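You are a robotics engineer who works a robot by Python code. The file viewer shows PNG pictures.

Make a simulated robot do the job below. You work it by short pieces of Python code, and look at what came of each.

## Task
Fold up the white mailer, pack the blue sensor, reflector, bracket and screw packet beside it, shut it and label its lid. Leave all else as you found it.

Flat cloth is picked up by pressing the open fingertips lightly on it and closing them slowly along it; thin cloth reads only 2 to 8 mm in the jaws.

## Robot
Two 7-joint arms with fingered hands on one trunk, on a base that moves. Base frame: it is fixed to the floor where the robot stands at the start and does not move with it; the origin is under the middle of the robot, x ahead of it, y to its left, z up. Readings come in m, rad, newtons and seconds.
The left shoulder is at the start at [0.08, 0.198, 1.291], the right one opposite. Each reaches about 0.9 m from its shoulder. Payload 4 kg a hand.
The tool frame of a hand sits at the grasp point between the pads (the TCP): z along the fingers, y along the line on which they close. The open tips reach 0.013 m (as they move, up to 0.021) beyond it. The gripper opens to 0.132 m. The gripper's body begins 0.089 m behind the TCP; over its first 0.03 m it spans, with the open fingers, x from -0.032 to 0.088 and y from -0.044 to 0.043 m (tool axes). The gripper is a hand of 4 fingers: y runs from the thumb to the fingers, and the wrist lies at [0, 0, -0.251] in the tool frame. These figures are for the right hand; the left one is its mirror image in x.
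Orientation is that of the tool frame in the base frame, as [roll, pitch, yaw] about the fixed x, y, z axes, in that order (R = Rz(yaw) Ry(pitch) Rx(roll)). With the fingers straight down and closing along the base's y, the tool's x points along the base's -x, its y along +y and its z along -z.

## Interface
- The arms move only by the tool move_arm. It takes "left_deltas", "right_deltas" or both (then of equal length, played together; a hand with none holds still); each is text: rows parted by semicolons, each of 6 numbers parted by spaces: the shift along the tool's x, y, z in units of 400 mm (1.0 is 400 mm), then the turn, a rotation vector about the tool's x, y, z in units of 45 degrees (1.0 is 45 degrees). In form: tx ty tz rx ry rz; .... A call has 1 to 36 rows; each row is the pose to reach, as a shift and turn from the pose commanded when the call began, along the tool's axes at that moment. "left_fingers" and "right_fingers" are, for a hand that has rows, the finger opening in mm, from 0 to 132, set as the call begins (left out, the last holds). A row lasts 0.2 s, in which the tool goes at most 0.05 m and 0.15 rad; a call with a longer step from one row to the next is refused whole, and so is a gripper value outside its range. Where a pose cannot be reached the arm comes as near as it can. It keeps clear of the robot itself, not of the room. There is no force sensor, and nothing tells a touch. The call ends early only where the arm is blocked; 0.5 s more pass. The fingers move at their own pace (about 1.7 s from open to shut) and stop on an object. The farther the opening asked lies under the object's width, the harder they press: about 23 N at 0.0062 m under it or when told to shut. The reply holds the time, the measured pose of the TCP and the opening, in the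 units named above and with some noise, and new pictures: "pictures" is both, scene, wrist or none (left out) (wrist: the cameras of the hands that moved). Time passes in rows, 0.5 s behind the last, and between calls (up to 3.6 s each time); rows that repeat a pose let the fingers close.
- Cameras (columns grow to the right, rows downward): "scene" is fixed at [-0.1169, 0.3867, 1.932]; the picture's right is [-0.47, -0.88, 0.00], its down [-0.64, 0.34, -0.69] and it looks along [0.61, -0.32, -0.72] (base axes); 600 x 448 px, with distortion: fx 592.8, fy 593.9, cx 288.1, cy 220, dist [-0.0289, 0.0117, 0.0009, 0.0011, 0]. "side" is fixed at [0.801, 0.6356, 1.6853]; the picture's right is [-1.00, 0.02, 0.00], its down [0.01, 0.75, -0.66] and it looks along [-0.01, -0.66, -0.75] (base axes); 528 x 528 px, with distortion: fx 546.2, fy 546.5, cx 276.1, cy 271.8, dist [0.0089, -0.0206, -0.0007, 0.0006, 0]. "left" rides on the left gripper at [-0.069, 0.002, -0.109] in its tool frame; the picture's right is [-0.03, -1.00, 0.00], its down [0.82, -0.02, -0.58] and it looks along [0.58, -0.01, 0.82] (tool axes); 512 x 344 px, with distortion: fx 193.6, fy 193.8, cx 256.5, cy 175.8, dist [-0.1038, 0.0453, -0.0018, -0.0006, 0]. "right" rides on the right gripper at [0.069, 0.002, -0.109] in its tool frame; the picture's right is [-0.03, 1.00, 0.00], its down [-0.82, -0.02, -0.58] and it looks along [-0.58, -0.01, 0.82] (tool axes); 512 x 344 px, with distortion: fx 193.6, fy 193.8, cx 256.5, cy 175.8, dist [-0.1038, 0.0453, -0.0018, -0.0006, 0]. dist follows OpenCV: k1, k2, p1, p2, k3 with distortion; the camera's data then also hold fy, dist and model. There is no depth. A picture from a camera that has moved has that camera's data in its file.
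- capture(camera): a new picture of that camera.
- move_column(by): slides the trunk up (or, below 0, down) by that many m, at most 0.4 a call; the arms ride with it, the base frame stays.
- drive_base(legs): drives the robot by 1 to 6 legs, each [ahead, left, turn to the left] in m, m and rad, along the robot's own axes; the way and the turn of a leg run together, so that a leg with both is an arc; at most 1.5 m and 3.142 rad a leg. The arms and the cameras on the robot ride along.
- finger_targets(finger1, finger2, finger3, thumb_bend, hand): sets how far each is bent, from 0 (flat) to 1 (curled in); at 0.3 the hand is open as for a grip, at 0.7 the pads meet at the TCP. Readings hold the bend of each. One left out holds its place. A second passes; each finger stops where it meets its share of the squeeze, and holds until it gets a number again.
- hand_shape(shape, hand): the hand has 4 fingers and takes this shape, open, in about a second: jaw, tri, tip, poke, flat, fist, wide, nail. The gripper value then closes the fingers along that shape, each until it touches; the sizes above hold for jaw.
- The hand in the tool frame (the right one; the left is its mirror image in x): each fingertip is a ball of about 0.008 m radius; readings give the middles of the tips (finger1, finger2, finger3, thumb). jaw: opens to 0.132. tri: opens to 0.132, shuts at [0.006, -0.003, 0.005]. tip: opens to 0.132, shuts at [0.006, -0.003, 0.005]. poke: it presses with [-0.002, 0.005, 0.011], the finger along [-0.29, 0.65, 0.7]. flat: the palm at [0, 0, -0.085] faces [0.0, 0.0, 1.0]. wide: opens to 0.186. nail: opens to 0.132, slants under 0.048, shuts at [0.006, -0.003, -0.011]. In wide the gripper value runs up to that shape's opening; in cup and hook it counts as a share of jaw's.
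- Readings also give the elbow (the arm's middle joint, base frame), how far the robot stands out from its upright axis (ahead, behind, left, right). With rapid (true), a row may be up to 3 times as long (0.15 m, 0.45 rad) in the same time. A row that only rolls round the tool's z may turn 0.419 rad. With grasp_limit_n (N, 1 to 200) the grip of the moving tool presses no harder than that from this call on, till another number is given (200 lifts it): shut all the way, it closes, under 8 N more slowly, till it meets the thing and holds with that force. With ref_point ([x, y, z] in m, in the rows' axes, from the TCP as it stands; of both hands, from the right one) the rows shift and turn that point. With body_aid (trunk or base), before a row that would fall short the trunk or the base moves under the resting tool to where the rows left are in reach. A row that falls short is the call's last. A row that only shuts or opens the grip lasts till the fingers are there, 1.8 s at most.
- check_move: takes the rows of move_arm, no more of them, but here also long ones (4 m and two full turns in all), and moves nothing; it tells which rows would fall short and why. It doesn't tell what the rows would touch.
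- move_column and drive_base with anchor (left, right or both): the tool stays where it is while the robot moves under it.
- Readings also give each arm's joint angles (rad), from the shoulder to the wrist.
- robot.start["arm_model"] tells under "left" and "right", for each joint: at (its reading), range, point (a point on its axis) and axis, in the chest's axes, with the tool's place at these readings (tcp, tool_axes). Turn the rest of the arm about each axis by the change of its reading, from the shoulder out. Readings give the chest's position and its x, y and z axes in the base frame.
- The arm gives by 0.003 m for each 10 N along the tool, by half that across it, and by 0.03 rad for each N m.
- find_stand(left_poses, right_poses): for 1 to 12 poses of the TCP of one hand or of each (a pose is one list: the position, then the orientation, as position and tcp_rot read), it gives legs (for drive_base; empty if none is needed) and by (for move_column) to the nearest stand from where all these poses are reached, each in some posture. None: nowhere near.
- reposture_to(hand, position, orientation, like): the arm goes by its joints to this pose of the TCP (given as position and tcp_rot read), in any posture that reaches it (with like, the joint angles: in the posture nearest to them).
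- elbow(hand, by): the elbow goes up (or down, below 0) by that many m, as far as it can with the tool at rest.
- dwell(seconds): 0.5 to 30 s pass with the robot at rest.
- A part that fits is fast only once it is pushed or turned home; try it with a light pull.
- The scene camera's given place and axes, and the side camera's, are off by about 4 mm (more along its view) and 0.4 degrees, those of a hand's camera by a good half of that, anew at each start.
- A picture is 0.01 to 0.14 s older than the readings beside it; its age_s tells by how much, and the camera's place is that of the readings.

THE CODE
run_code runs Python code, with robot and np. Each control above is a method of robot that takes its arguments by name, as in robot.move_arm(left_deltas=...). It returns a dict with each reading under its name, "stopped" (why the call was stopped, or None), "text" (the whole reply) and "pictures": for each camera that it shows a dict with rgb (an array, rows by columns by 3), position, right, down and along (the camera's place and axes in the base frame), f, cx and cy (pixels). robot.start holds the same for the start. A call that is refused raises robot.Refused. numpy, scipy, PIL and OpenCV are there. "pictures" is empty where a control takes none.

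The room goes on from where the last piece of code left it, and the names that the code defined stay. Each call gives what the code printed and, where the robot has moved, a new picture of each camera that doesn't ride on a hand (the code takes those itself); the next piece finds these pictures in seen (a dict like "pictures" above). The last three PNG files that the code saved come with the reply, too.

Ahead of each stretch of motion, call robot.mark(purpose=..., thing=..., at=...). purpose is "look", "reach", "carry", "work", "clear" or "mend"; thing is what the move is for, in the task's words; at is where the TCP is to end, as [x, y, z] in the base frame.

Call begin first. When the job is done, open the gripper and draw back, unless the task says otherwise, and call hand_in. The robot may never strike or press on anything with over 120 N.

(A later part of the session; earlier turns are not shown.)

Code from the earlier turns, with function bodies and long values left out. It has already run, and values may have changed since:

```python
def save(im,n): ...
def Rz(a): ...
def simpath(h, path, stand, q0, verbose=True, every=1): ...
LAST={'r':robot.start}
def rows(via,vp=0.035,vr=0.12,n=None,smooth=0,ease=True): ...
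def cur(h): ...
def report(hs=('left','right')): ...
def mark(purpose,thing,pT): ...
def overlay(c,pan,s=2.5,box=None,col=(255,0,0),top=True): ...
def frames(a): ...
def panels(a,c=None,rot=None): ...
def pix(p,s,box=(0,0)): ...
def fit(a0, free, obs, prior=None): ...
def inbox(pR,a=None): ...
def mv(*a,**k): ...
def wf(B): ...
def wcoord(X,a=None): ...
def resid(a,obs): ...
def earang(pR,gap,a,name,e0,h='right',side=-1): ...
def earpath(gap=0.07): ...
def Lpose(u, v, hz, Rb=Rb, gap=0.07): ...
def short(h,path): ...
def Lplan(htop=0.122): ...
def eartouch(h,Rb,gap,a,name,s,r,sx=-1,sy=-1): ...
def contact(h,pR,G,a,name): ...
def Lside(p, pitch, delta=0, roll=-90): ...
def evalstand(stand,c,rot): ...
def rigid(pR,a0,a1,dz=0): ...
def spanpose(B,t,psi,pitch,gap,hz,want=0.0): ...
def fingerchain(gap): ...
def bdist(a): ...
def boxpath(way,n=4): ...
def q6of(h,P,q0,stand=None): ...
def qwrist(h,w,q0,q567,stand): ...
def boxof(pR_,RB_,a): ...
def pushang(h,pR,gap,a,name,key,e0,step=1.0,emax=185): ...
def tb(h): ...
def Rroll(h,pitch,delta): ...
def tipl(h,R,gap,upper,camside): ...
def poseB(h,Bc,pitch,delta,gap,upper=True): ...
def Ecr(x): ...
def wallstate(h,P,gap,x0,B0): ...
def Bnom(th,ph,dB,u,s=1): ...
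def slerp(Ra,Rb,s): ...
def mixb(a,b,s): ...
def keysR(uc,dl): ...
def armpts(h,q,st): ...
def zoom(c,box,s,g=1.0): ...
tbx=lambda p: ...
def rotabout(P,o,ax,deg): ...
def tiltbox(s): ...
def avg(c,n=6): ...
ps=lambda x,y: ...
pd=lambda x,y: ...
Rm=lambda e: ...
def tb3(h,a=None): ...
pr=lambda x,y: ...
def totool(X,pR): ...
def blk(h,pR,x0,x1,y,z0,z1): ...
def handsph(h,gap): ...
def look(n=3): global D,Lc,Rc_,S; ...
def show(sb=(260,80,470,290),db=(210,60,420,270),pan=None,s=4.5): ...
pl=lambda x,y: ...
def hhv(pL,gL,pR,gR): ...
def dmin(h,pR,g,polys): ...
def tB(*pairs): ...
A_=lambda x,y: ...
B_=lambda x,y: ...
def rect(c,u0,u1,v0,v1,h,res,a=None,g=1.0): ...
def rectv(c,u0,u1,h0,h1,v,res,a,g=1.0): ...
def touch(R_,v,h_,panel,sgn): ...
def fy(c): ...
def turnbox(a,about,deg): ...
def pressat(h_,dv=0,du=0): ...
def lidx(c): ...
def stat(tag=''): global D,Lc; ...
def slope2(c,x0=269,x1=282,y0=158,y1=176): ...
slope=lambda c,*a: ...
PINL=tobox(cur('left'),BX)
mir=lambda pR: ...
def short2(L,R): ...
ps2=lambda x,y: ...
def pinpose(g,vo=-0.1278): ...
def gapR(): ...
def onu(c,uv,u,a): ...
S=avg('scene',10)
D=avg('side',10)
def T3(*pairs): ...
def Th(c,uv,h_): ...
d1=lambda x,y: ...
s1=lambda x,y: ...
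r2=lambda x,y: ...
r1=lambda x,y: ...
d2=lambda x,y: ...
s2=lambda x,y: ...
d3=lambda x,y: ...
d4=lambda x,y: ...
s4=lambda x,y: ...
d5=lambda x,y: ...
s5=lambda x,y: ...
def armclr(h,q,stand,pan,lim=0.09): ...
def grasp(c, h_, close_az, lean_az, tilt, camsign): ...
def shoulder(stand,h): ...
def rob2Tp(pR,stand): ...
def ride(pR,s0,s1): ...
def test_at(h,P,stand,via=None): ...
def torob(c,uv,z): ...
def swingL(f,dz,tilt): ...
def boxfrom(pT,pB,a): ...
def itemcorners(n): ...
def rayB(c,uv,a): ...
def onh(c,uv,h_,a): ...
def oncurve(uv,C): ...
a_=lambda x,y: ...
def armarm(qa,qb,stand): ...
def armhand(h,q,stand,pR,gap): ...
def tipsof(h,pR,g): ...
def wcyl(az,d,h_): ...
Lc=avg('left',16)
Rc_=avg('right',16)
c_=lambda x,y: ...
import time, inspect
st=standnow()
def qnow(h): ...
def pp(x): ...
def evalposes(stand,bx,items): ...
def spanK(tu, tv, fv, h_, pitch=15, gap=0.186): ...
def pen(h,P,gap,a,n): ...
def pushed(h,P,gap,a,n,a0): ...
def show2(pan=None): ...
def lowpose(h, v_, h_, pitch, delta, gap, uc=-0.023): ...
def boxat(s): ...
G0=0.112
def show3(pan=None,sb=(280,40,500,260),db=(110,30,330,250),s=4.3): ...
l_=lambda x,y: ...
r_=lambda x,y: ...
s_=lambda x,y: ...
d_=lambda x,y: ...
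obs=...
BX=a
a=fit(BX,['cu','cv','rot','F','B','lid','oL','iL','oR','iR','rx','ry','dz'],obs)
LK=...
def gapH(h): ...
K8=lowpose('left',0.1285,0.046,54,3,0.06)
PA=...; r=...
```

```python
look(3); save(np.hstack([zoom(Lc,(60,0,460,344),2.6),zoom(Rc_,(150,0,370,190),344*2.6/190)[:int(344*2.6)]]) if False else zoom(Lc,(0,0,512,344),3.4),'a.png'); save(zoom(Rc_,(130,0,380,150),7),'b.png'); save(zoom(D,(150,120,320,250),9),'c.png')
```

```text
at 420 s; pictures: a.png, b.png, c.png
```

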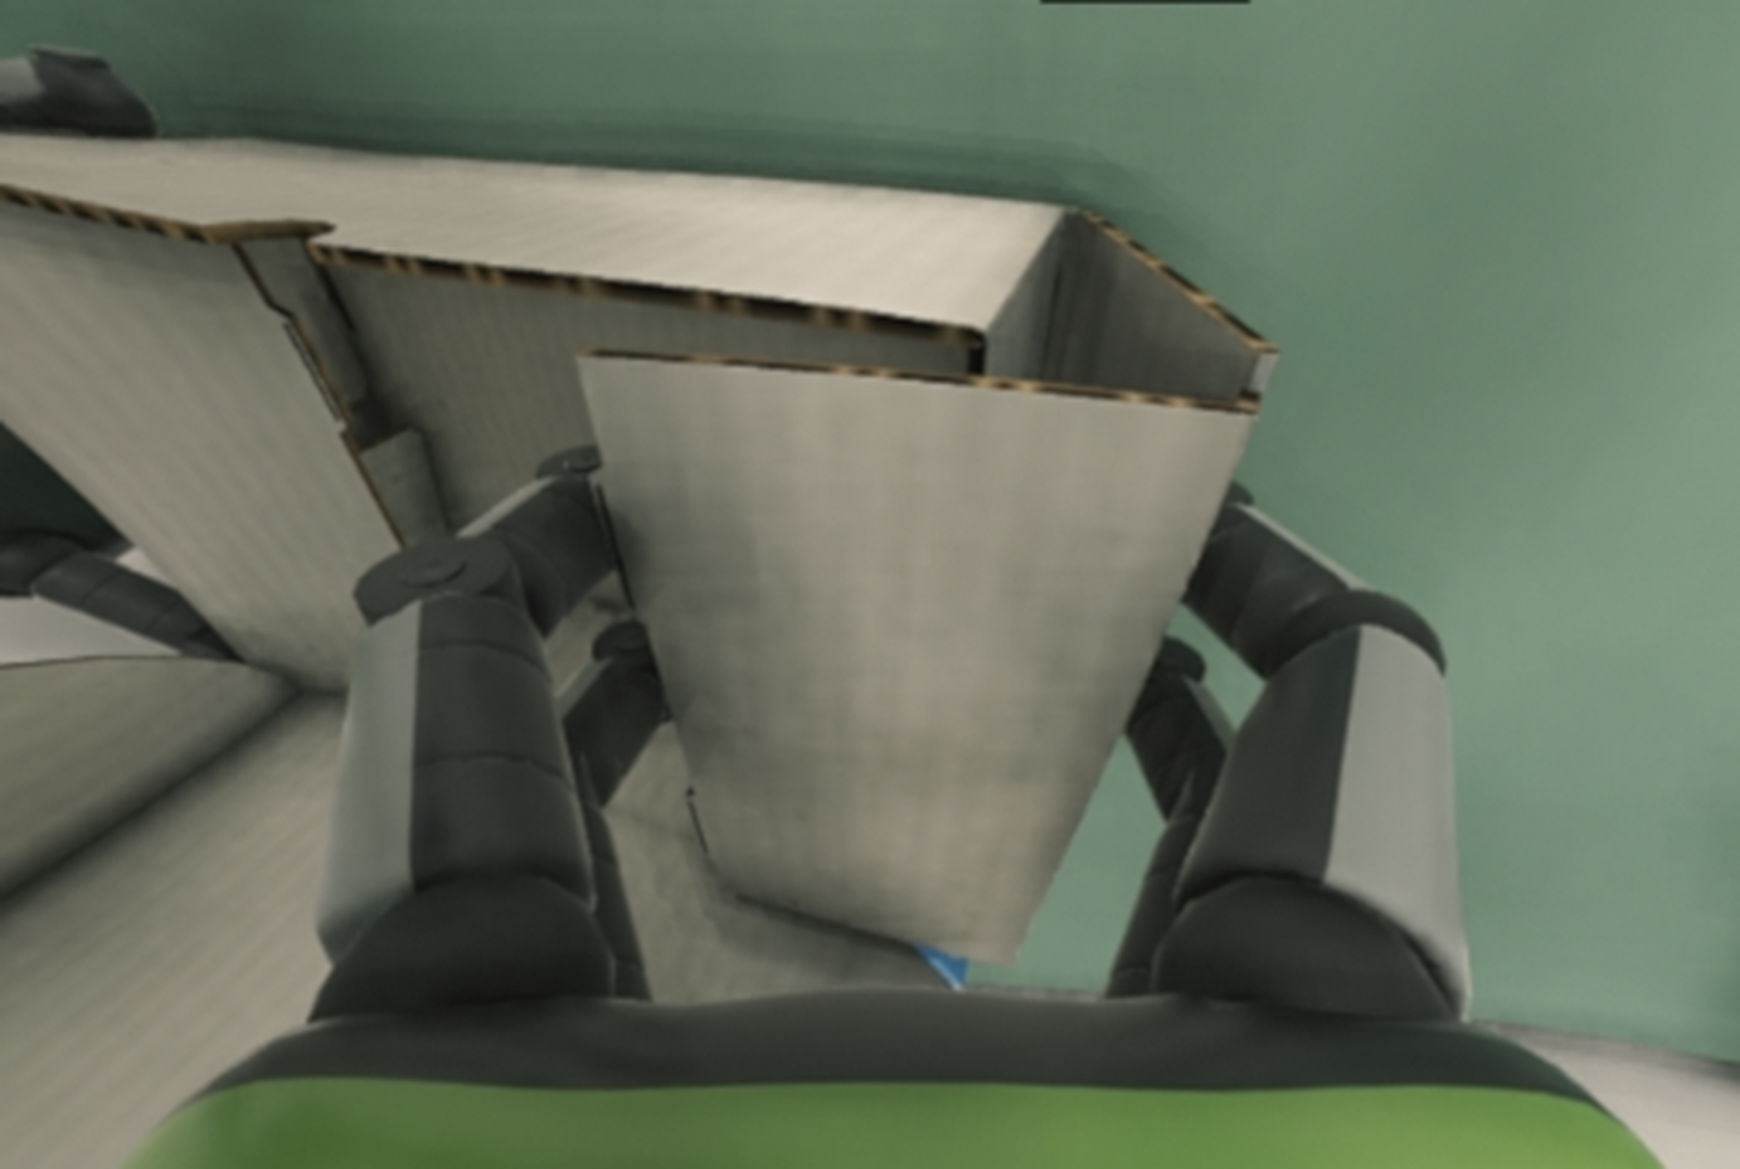

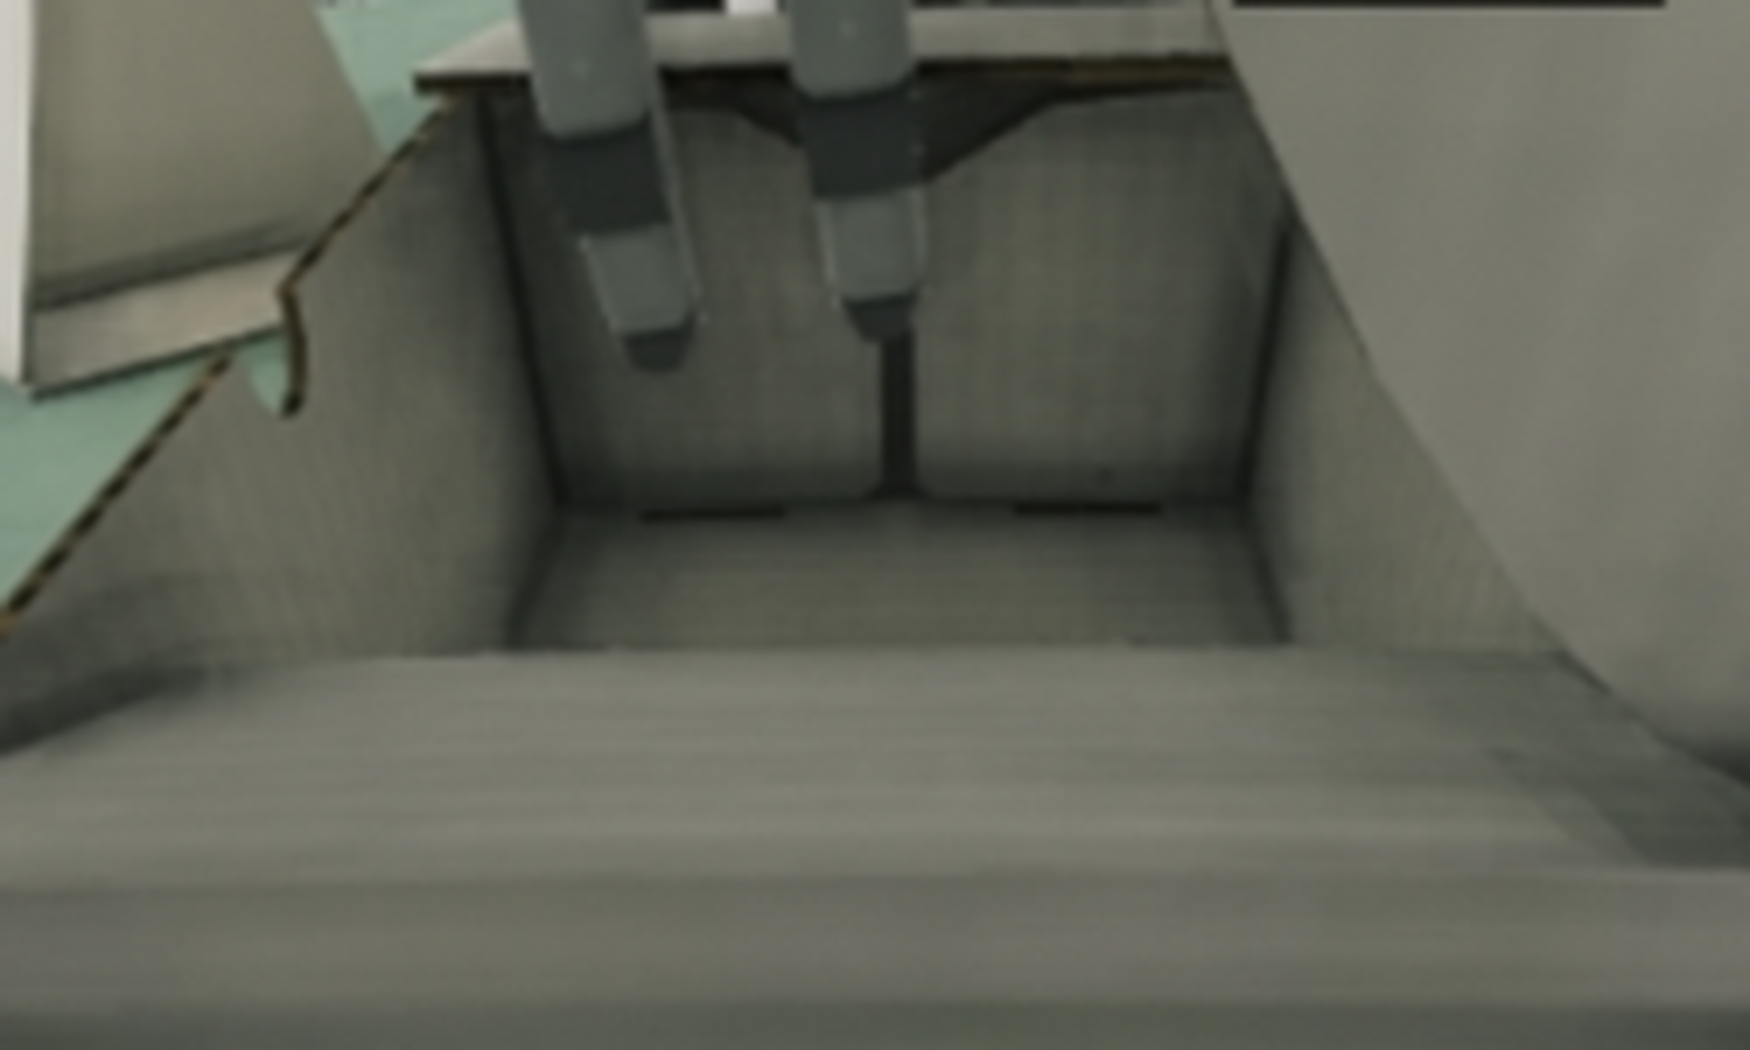

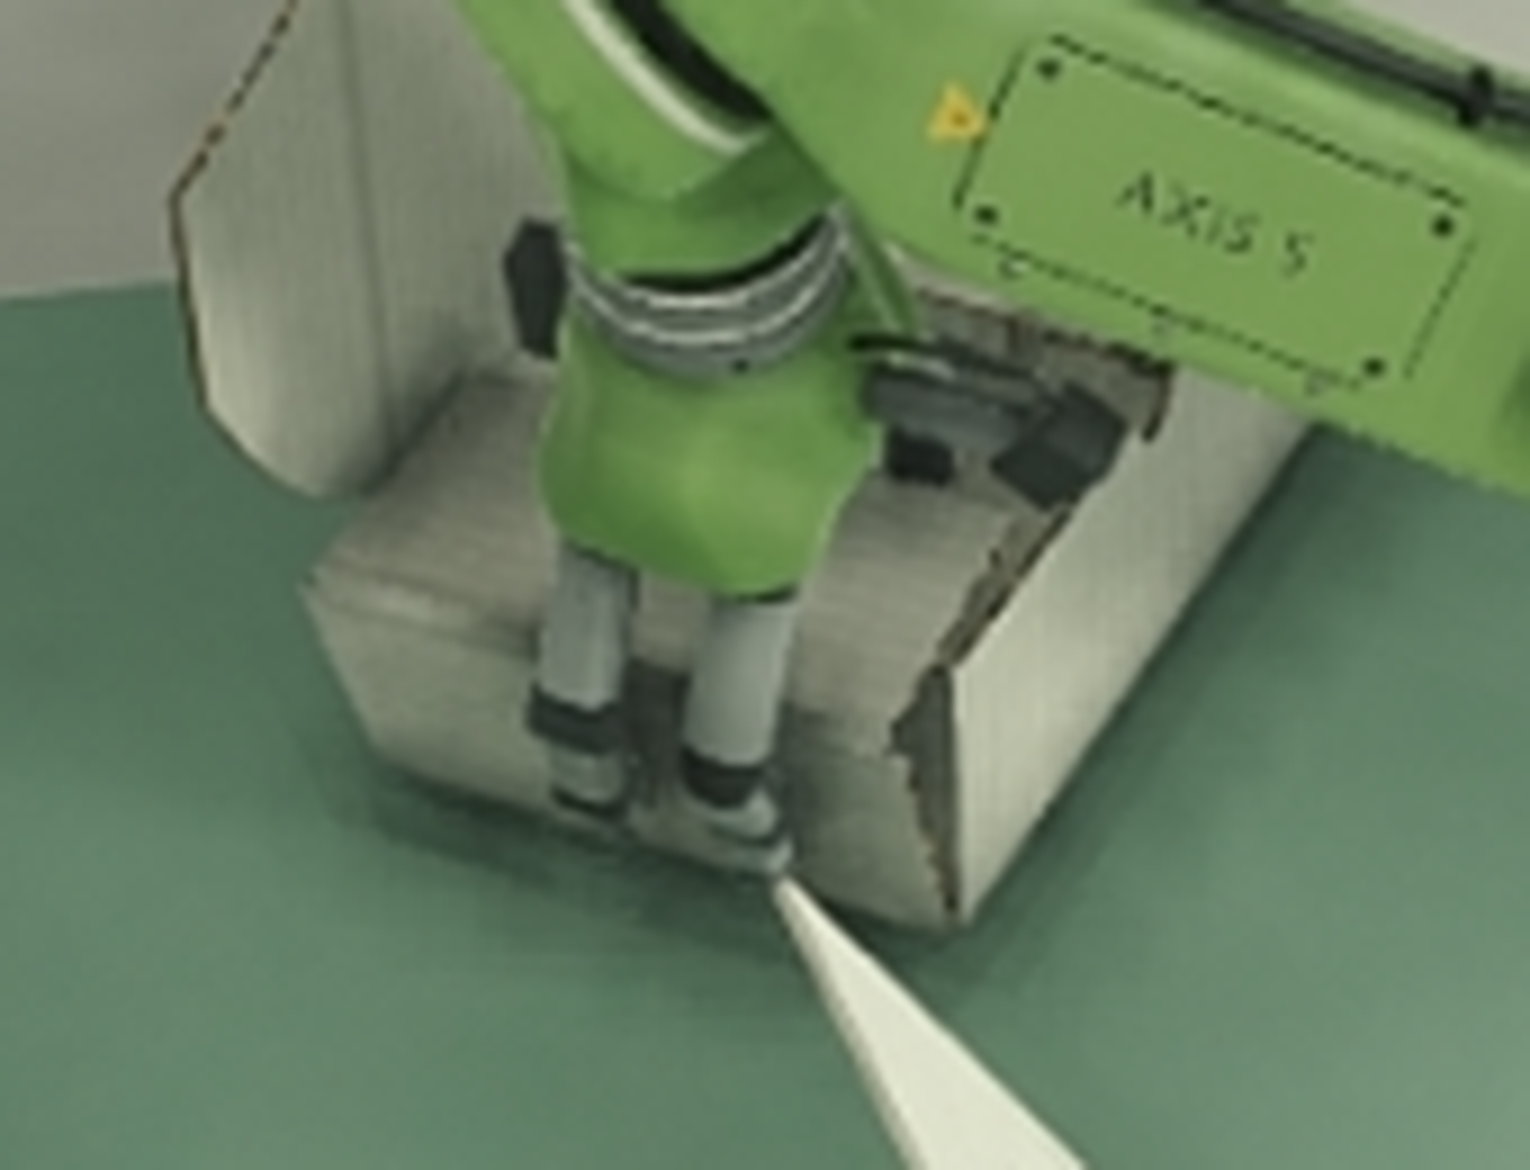

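```python
mark('mend','white mailer: left side wall',inbox(PINL)[0])
c=cur('left'); K1=inbox(lowpose('left',0.155,0.036,62,4,G0)); K2=inbox(lowpose('left',0.150,0.038,46,1,G0)); K3=inbox(lowpose('left',0.1265,0.046,44,1,G0))
PA=[c,c]+rows([c,K1,K2,K3],vp=0.014,vr=0.08,smooth=1)
q=qnow('left')
for P in PA: q,e=simpath('left',[P],st,q,False); print(np.round(q[5],2),armclr('left',q,st,{},0.12),end=' ')
print(short('left',PA))
r=mv(L=PA,lf=112)
look(3); show3(panels(dict(BX,oL=90,iL=95))); print(tb3('left'),tb3('right'),r['right_opening'],r['left_bend'])
```

```text
-2.52 {} -2.51 {} -2.52 {} -2.53 {} -2.55 {} -2.57 {} -2.59 {} -2.62 {} -2.65 {'board': 0.12} -2.66 {} -2.67 {} -2.67 {} every row is in reach
TEXT ["left joints allow a turn about the tool's z of: [2.443, -3.84]"]
rows 12 clock 423.2
left T [0.2085 0.0146 0.0959] err mm [ 0.9 -1.4  0.4] deg [ 0.2 -0.2  0.2] open 0.1134 q [0.243, 0.339, 1.082, 0.265, 1.868, -2.642, -0.752]
[[-0.0391  0.0361  0.1387]
 [-0.003   0.0368  0.1385]
 [-0.0035  0.1267  0.0456]
 [-0.0394  0.1267  0.0457]] [[ 0.0905 -0.1067  0.0609]
 [ 0.0814 -0.1117  0.0248]
 [-0.0847 -0.1211  0.0255]
 [-0.0858 -0.1146  0.0613]] 0.1667 [0.36, 0.36, 0.36, 0.36]
at 423 s; pictures: scene, side, a.png, b.png
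```

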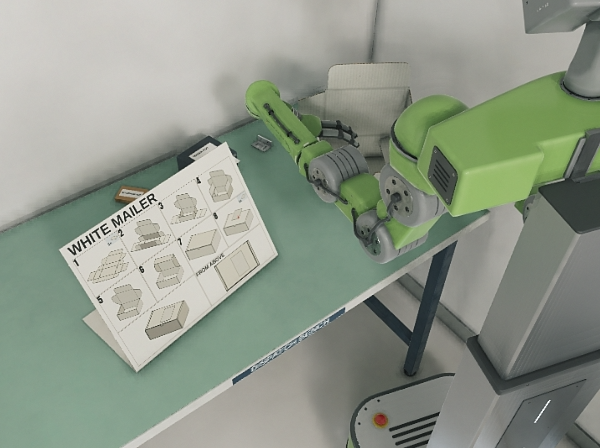

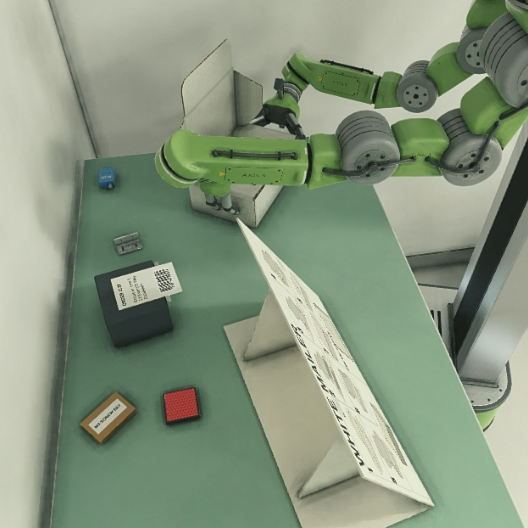

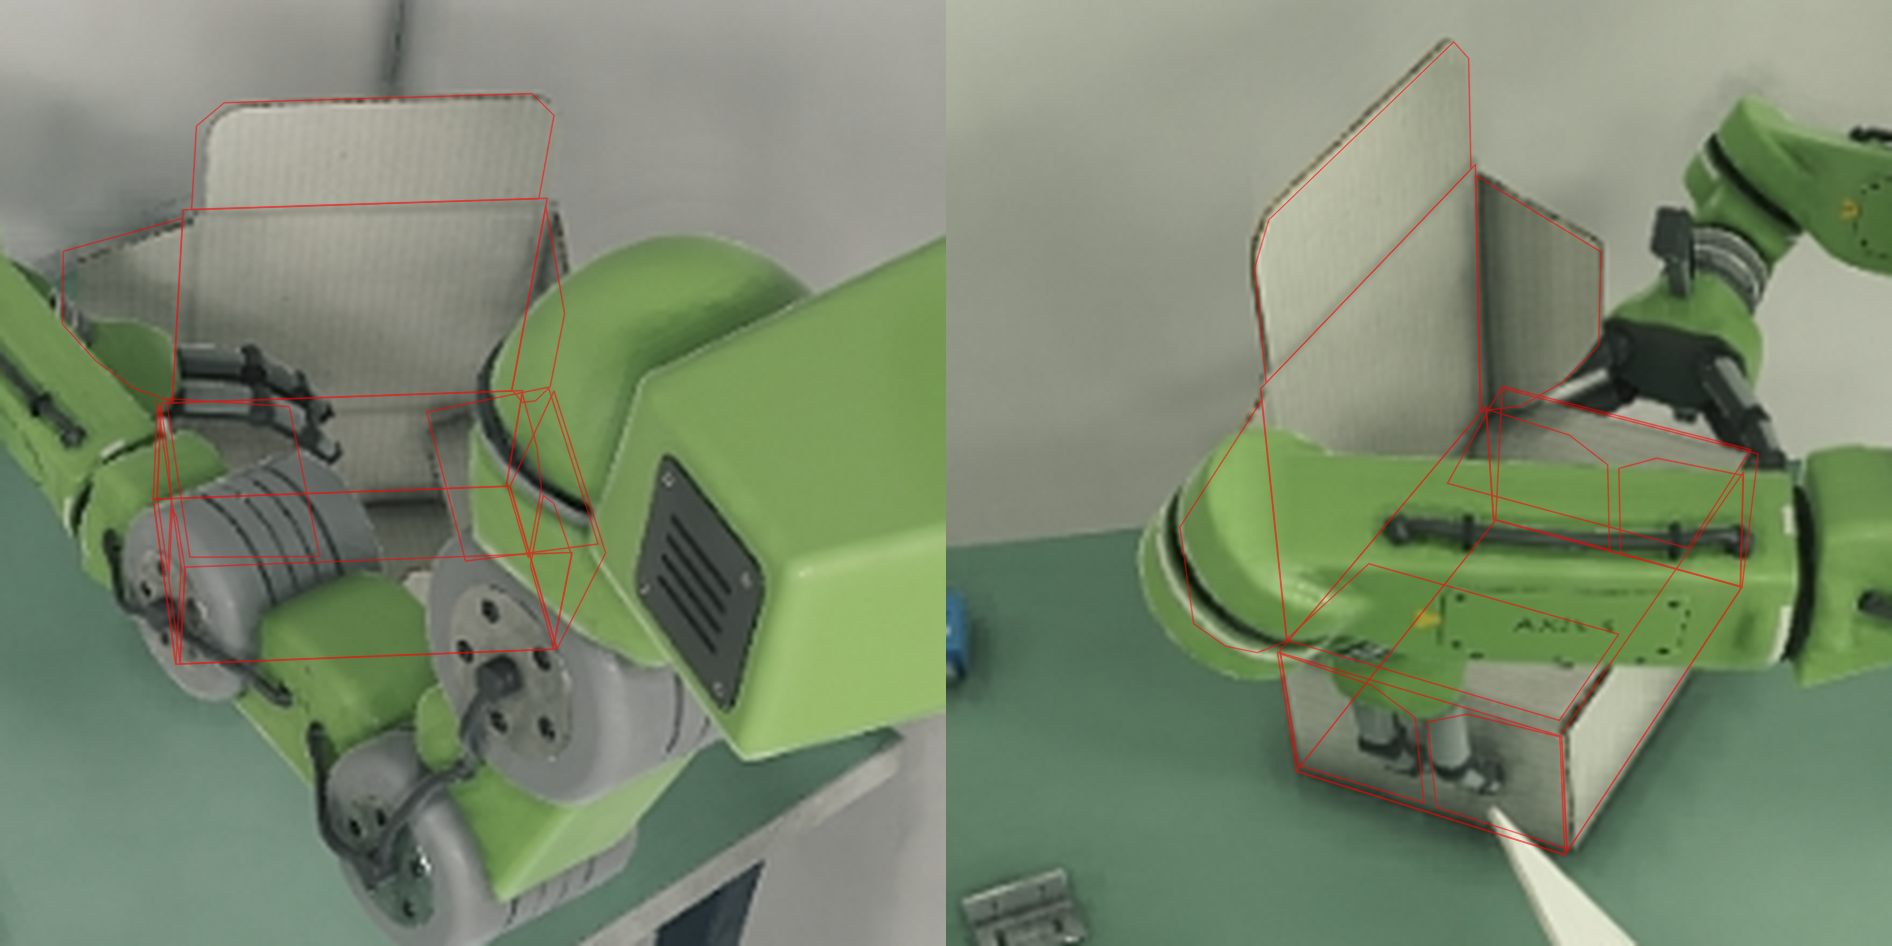

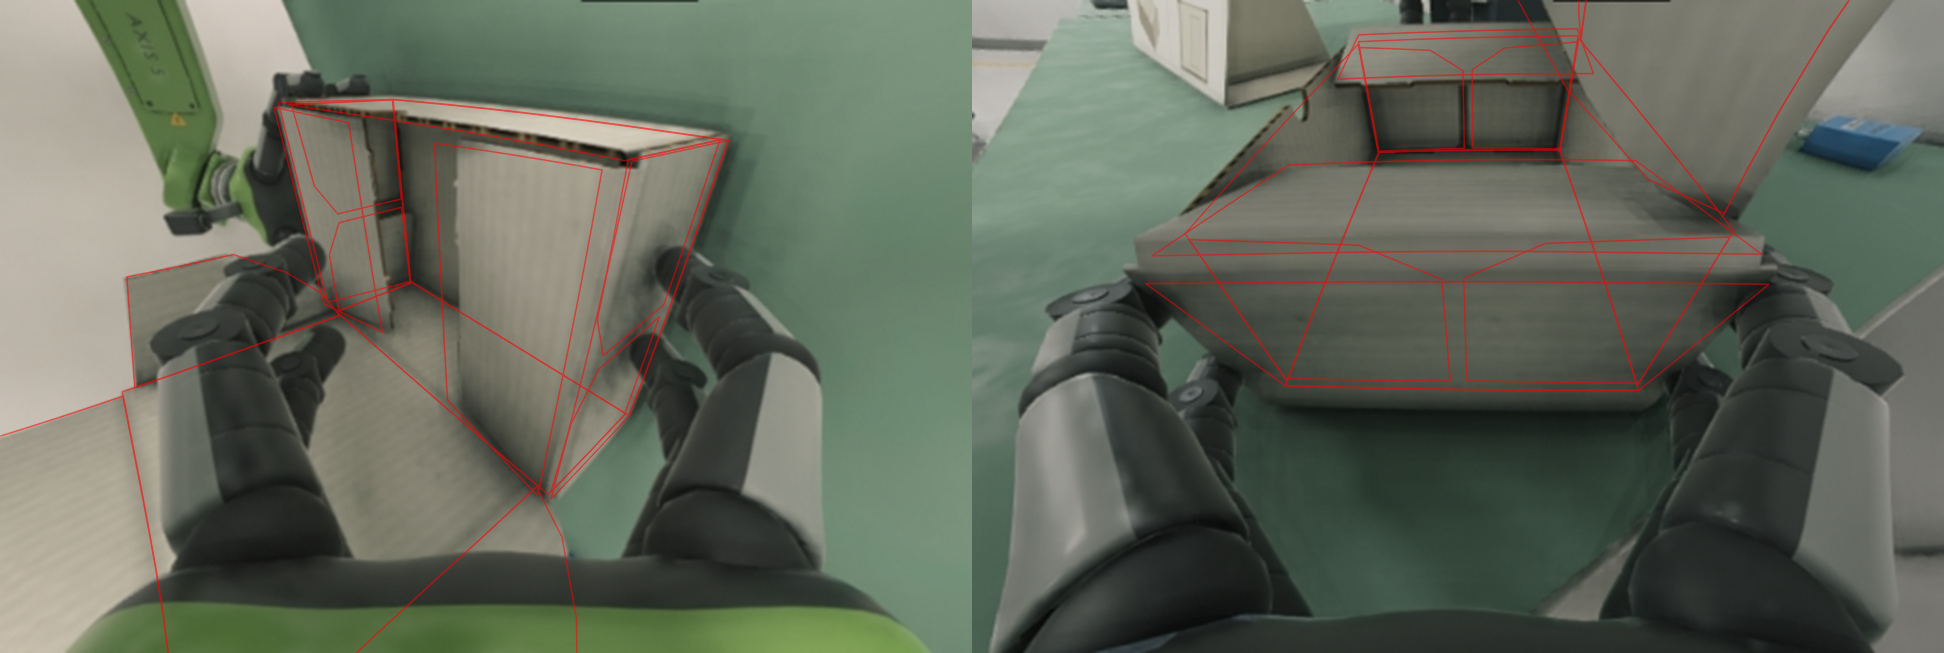

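```python
mark('work','white mailer: roll the left side wall in',inbox(PINL)[0])
def tipstate(h):
    T=tb3(h); s=1 if h=='left' else -1; v=T[:,1]*s; o=np.argsort(v); inn=T[o[:2]].mean(0); out=T[o[2:]].mean(0)
    return np.round(out,4),np.round(inn,4),round(gapH(h),4)
K8=lowpose('left',0.126,0.048,41,1,0.06)
PA=rows([cur('left'),inbox(K8)],n=5,ease=False)
q,e=simpath('left',PA,st,qnow('left'),False); print(np.round(q,2),armclr('left',q,st,{},0.12))
r=mv(L=PA,lf=60); print(tipstate('left'),r['left_bend'])
look(3); show3(panels(dict(BX,oL=90,iL=100)))
```

```text
[ 0.29  0.45  0.89  0.29  1.92 -2.67 -0.79] {'board': 0.107}
TEXT ["left joints allow a turn about the tool's z of: [2.443, -3.84]"]
rows 5 clock 424.8
left T [0.2182 0.0306 0.0809] err mm [-0.5 -1.1  0.9] deg [ 0.4  0.  -0.1] open 0.0695 q [0.288, 0.433, 0.946, 0.234, 1.883, -2.637, -0.827]
(array([-0.0233,  0.1316,  0.0411]), array([-0.0231,  0.0805,  0.1016]), np.float64(0.0631)) [0.57, 0.56, 0.46, 0.46]
at 426 s; pictures: scene, side, a.png, b.png
```

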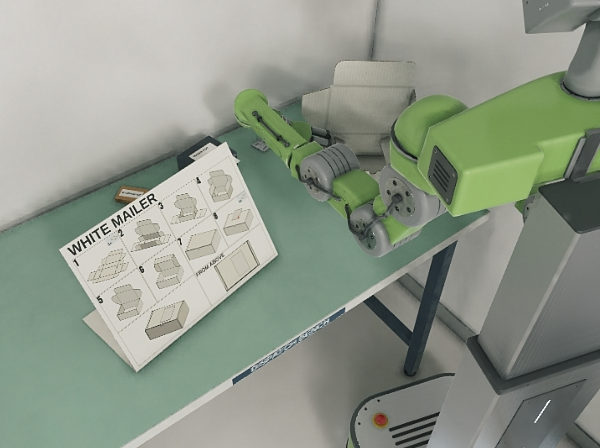

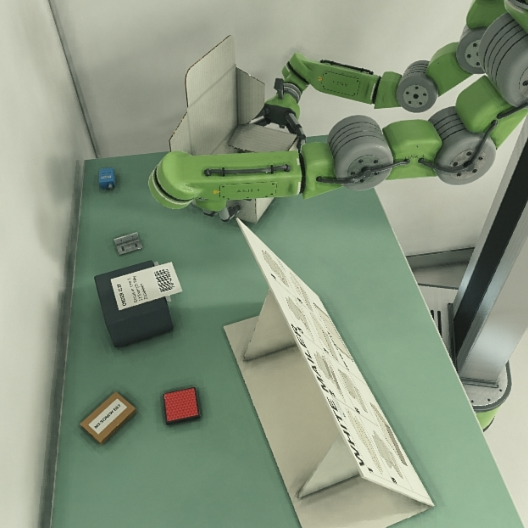

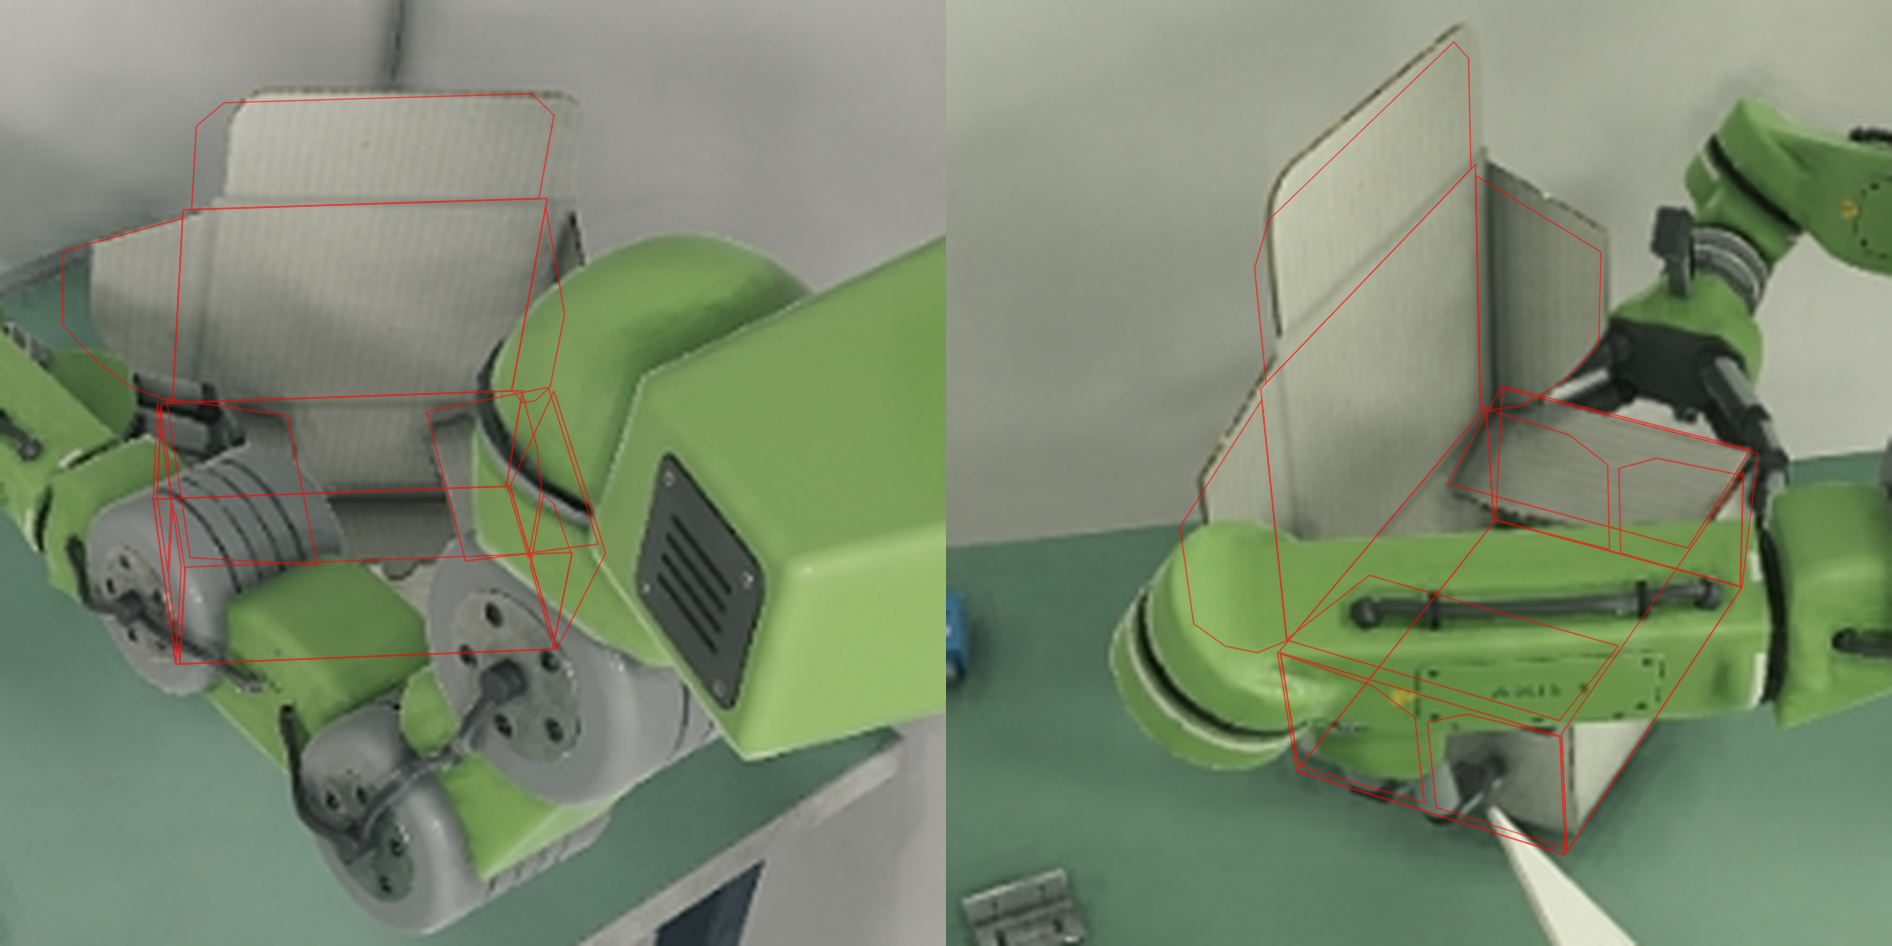

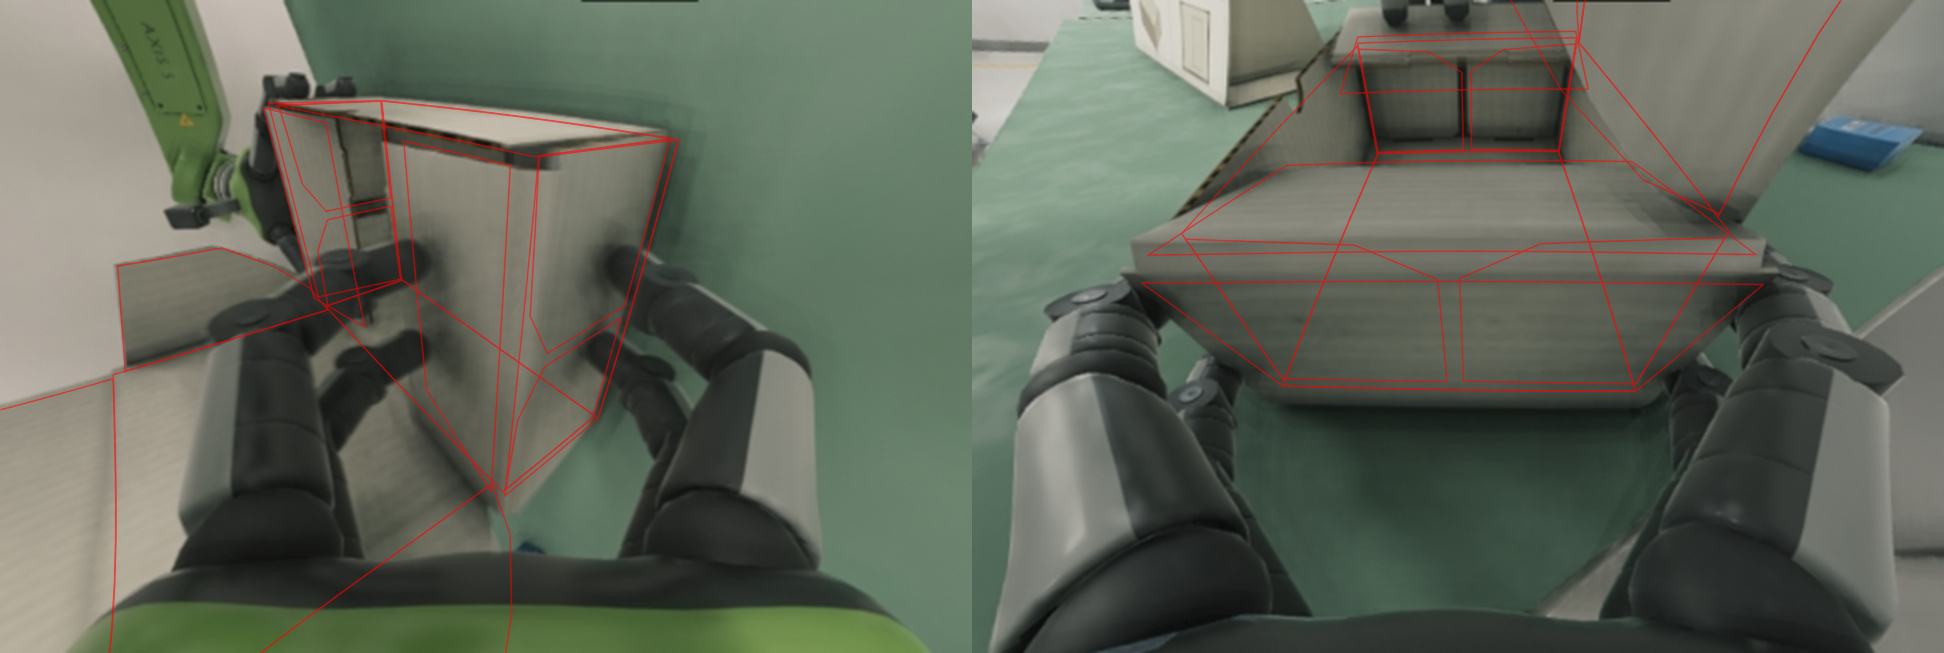

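```python
r=robot.capture(camera='left'); print([k for k in r][:12])
if 'left_fingertips' in r: LAST['r']=r
print(tipstate('left'),LAST['r']['left_bend'],LAST['r']['left_opening']); report()
look(3); save(overlay(Lc,panels(dict(BX,oL=90,iL=100)),3.4,(0,0,512,344)),'a.png'); save(zoom(Rc_,(130,0,380,150),7),'b.png')
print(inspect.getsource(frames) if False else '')
```

```text
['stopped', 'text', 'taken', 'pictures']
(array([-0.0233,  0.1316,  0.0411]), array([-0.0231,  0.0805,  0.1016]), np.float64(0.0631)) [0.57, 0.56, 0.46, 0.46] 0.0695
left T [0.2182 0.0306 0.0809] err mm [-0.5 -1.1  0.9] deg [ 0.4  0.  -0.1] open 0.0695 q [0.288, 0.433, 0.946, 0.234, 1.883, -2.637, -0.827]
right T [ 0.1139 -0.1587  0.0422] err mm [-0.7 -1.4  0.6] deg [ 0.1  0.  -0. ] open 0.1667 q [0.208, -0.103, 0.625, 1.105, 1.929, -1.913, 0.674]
at 426 s; pictures: a.png, b.png
```

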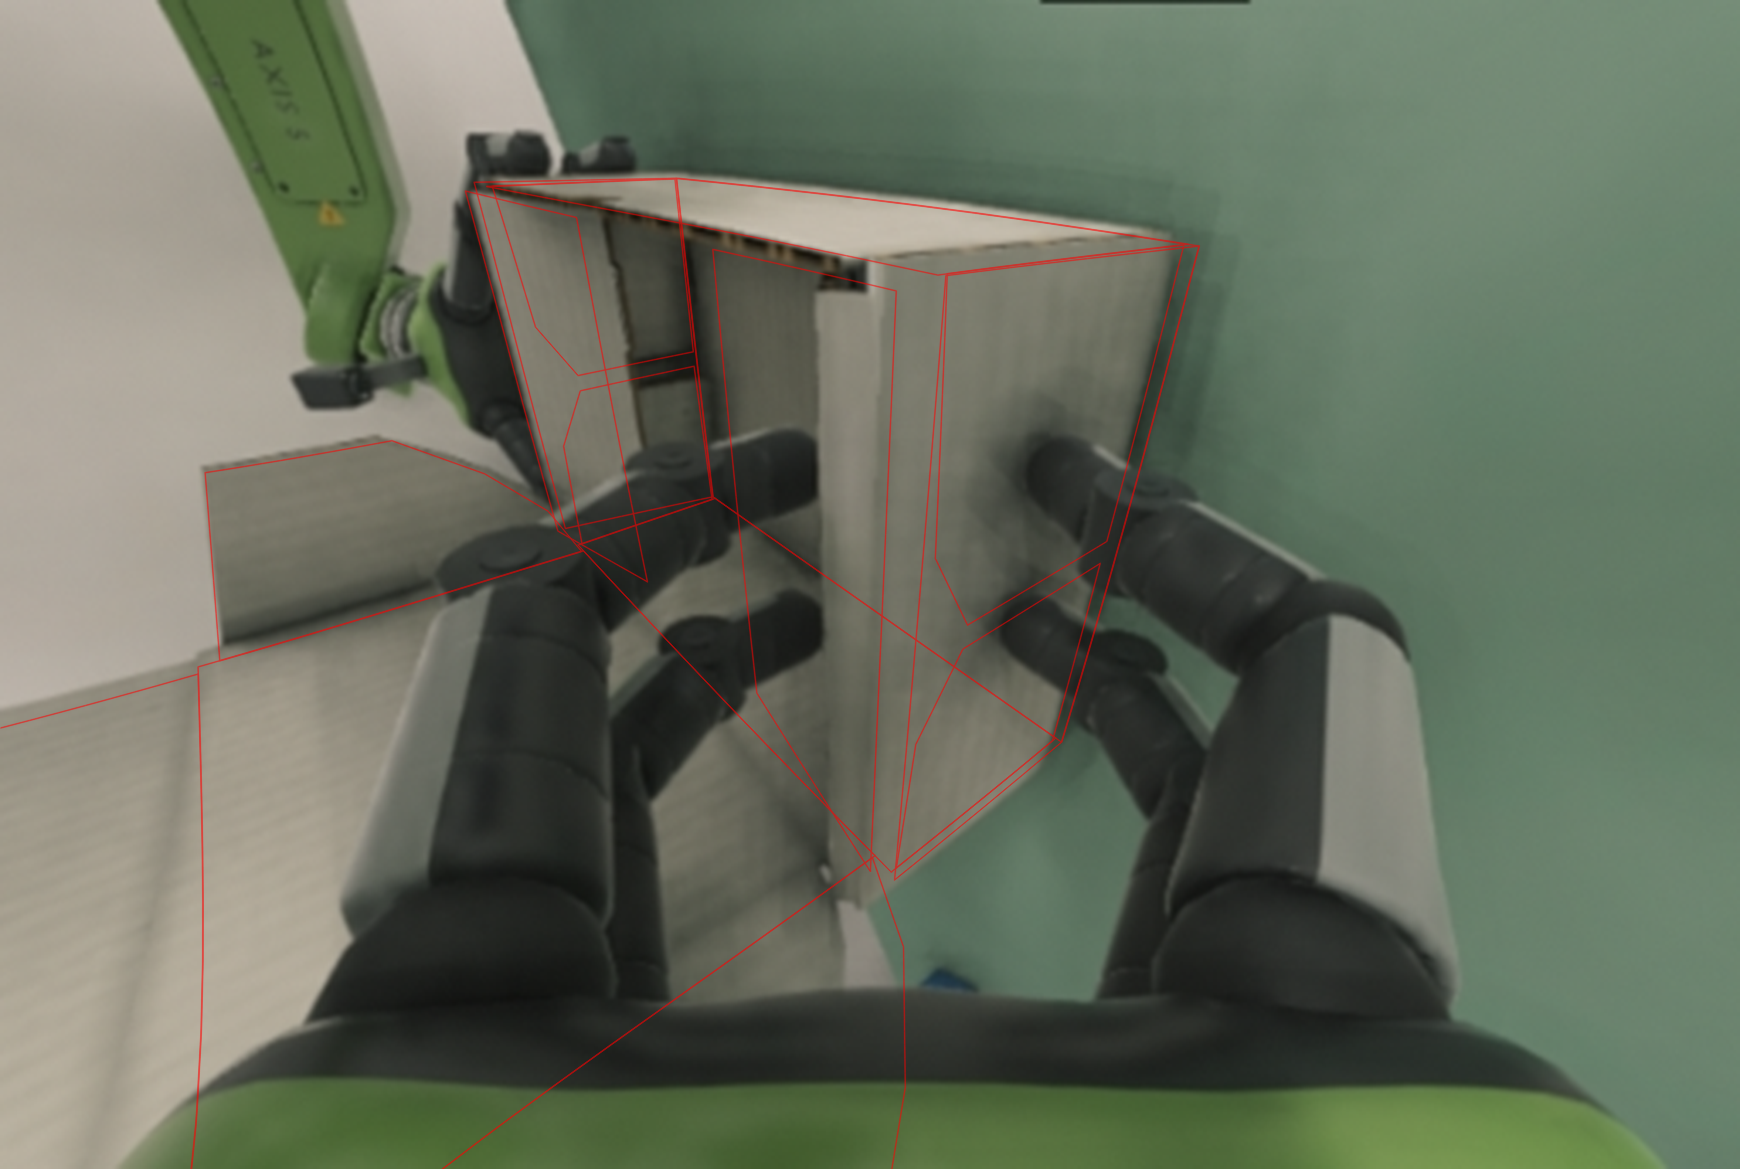

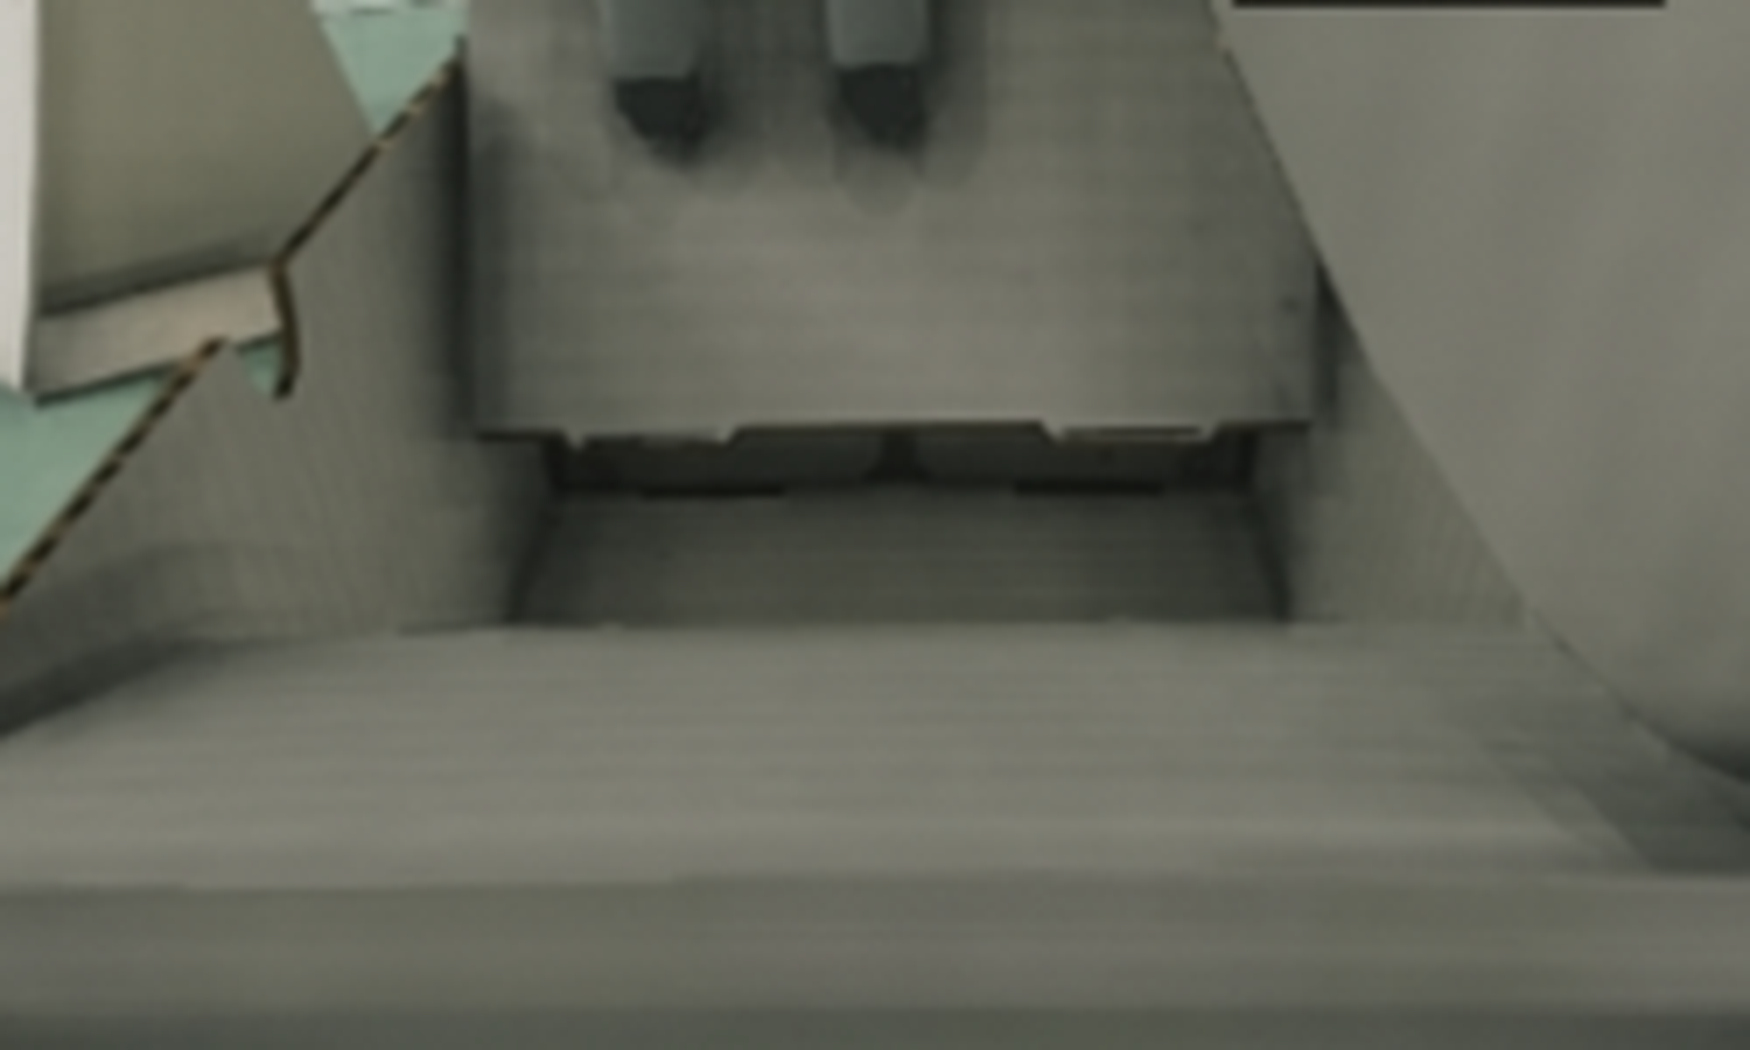

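```python
BX=dict(BX); c_=Rz(BX['rot'])@[0.0005,-0.0015,0]; BX['cu']+=c_[0]; BX['cv']+=c_[1]
PA=rows([cur('left'),inbox(lowpose('left',0.1275,0.038,51,3,0.056)),inbox(lowpose('left',0.1275,0.034,62,6,0.050))],n=6)
r=mv(L=PA,lf=50); print(tipstate('left'),r['left_bend'])
PA=rows([cur('left'),inbox(lowpose('left',0.1275,0.033,72,9,0.034))],n=4)
r=mv(L=PA,lf=34); print(tipstate('left'),r['left_bend'])
look(3); save(overlay(Lc,panels(dict(BX,oL=90,iL=145)),3.4,(0,0,512,344)),'a.png'); save(zoom(Rc_,(130,0,380,150),7),'b.png')
```

```text
TEXT ["left joints allow a turn about the tool's z of: [2.443, -4.189]"]
rows 6 clock 427.6
left T [0.2156 0.0247 0.0536] err mm [ 0.2 -2.3 -0.3] deg [ 0.3 -0.3 -0. ] open 0.0487 q [0.173, 0.117, 1.084, 0.67, 1.508, -2.51, -0.819]
(array([-0.022 ,  0.1292,  0.0324]), array([-0.021 ,  0.0792,  0.0592]), np.float64(0.0407)) [0.63, 0.63, 0.54, 0.51]
TEXT ["left joints allow a turn about the tool's z of: [2.443, -4.189]"]
rows 4 clock 428.9
left T [0.2169 0.0304 0.0465] err mm [-0.9 -0.4  1.1] deg [ 0.4 -0.2  0.2] open 0.0261 q [0.117, 0.017, 1.077, 0.866, 1.299, -2.44, -0.857]
(array([-0.0237,  0.1234,  0.0366]), array([-0.0238,  0.0986,  0.0464]), np.float64(0.0106)) [0.72, 0.72, 0.63, 0.59]
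at 430 s; pictures: scene, side, a.png, b.png
```

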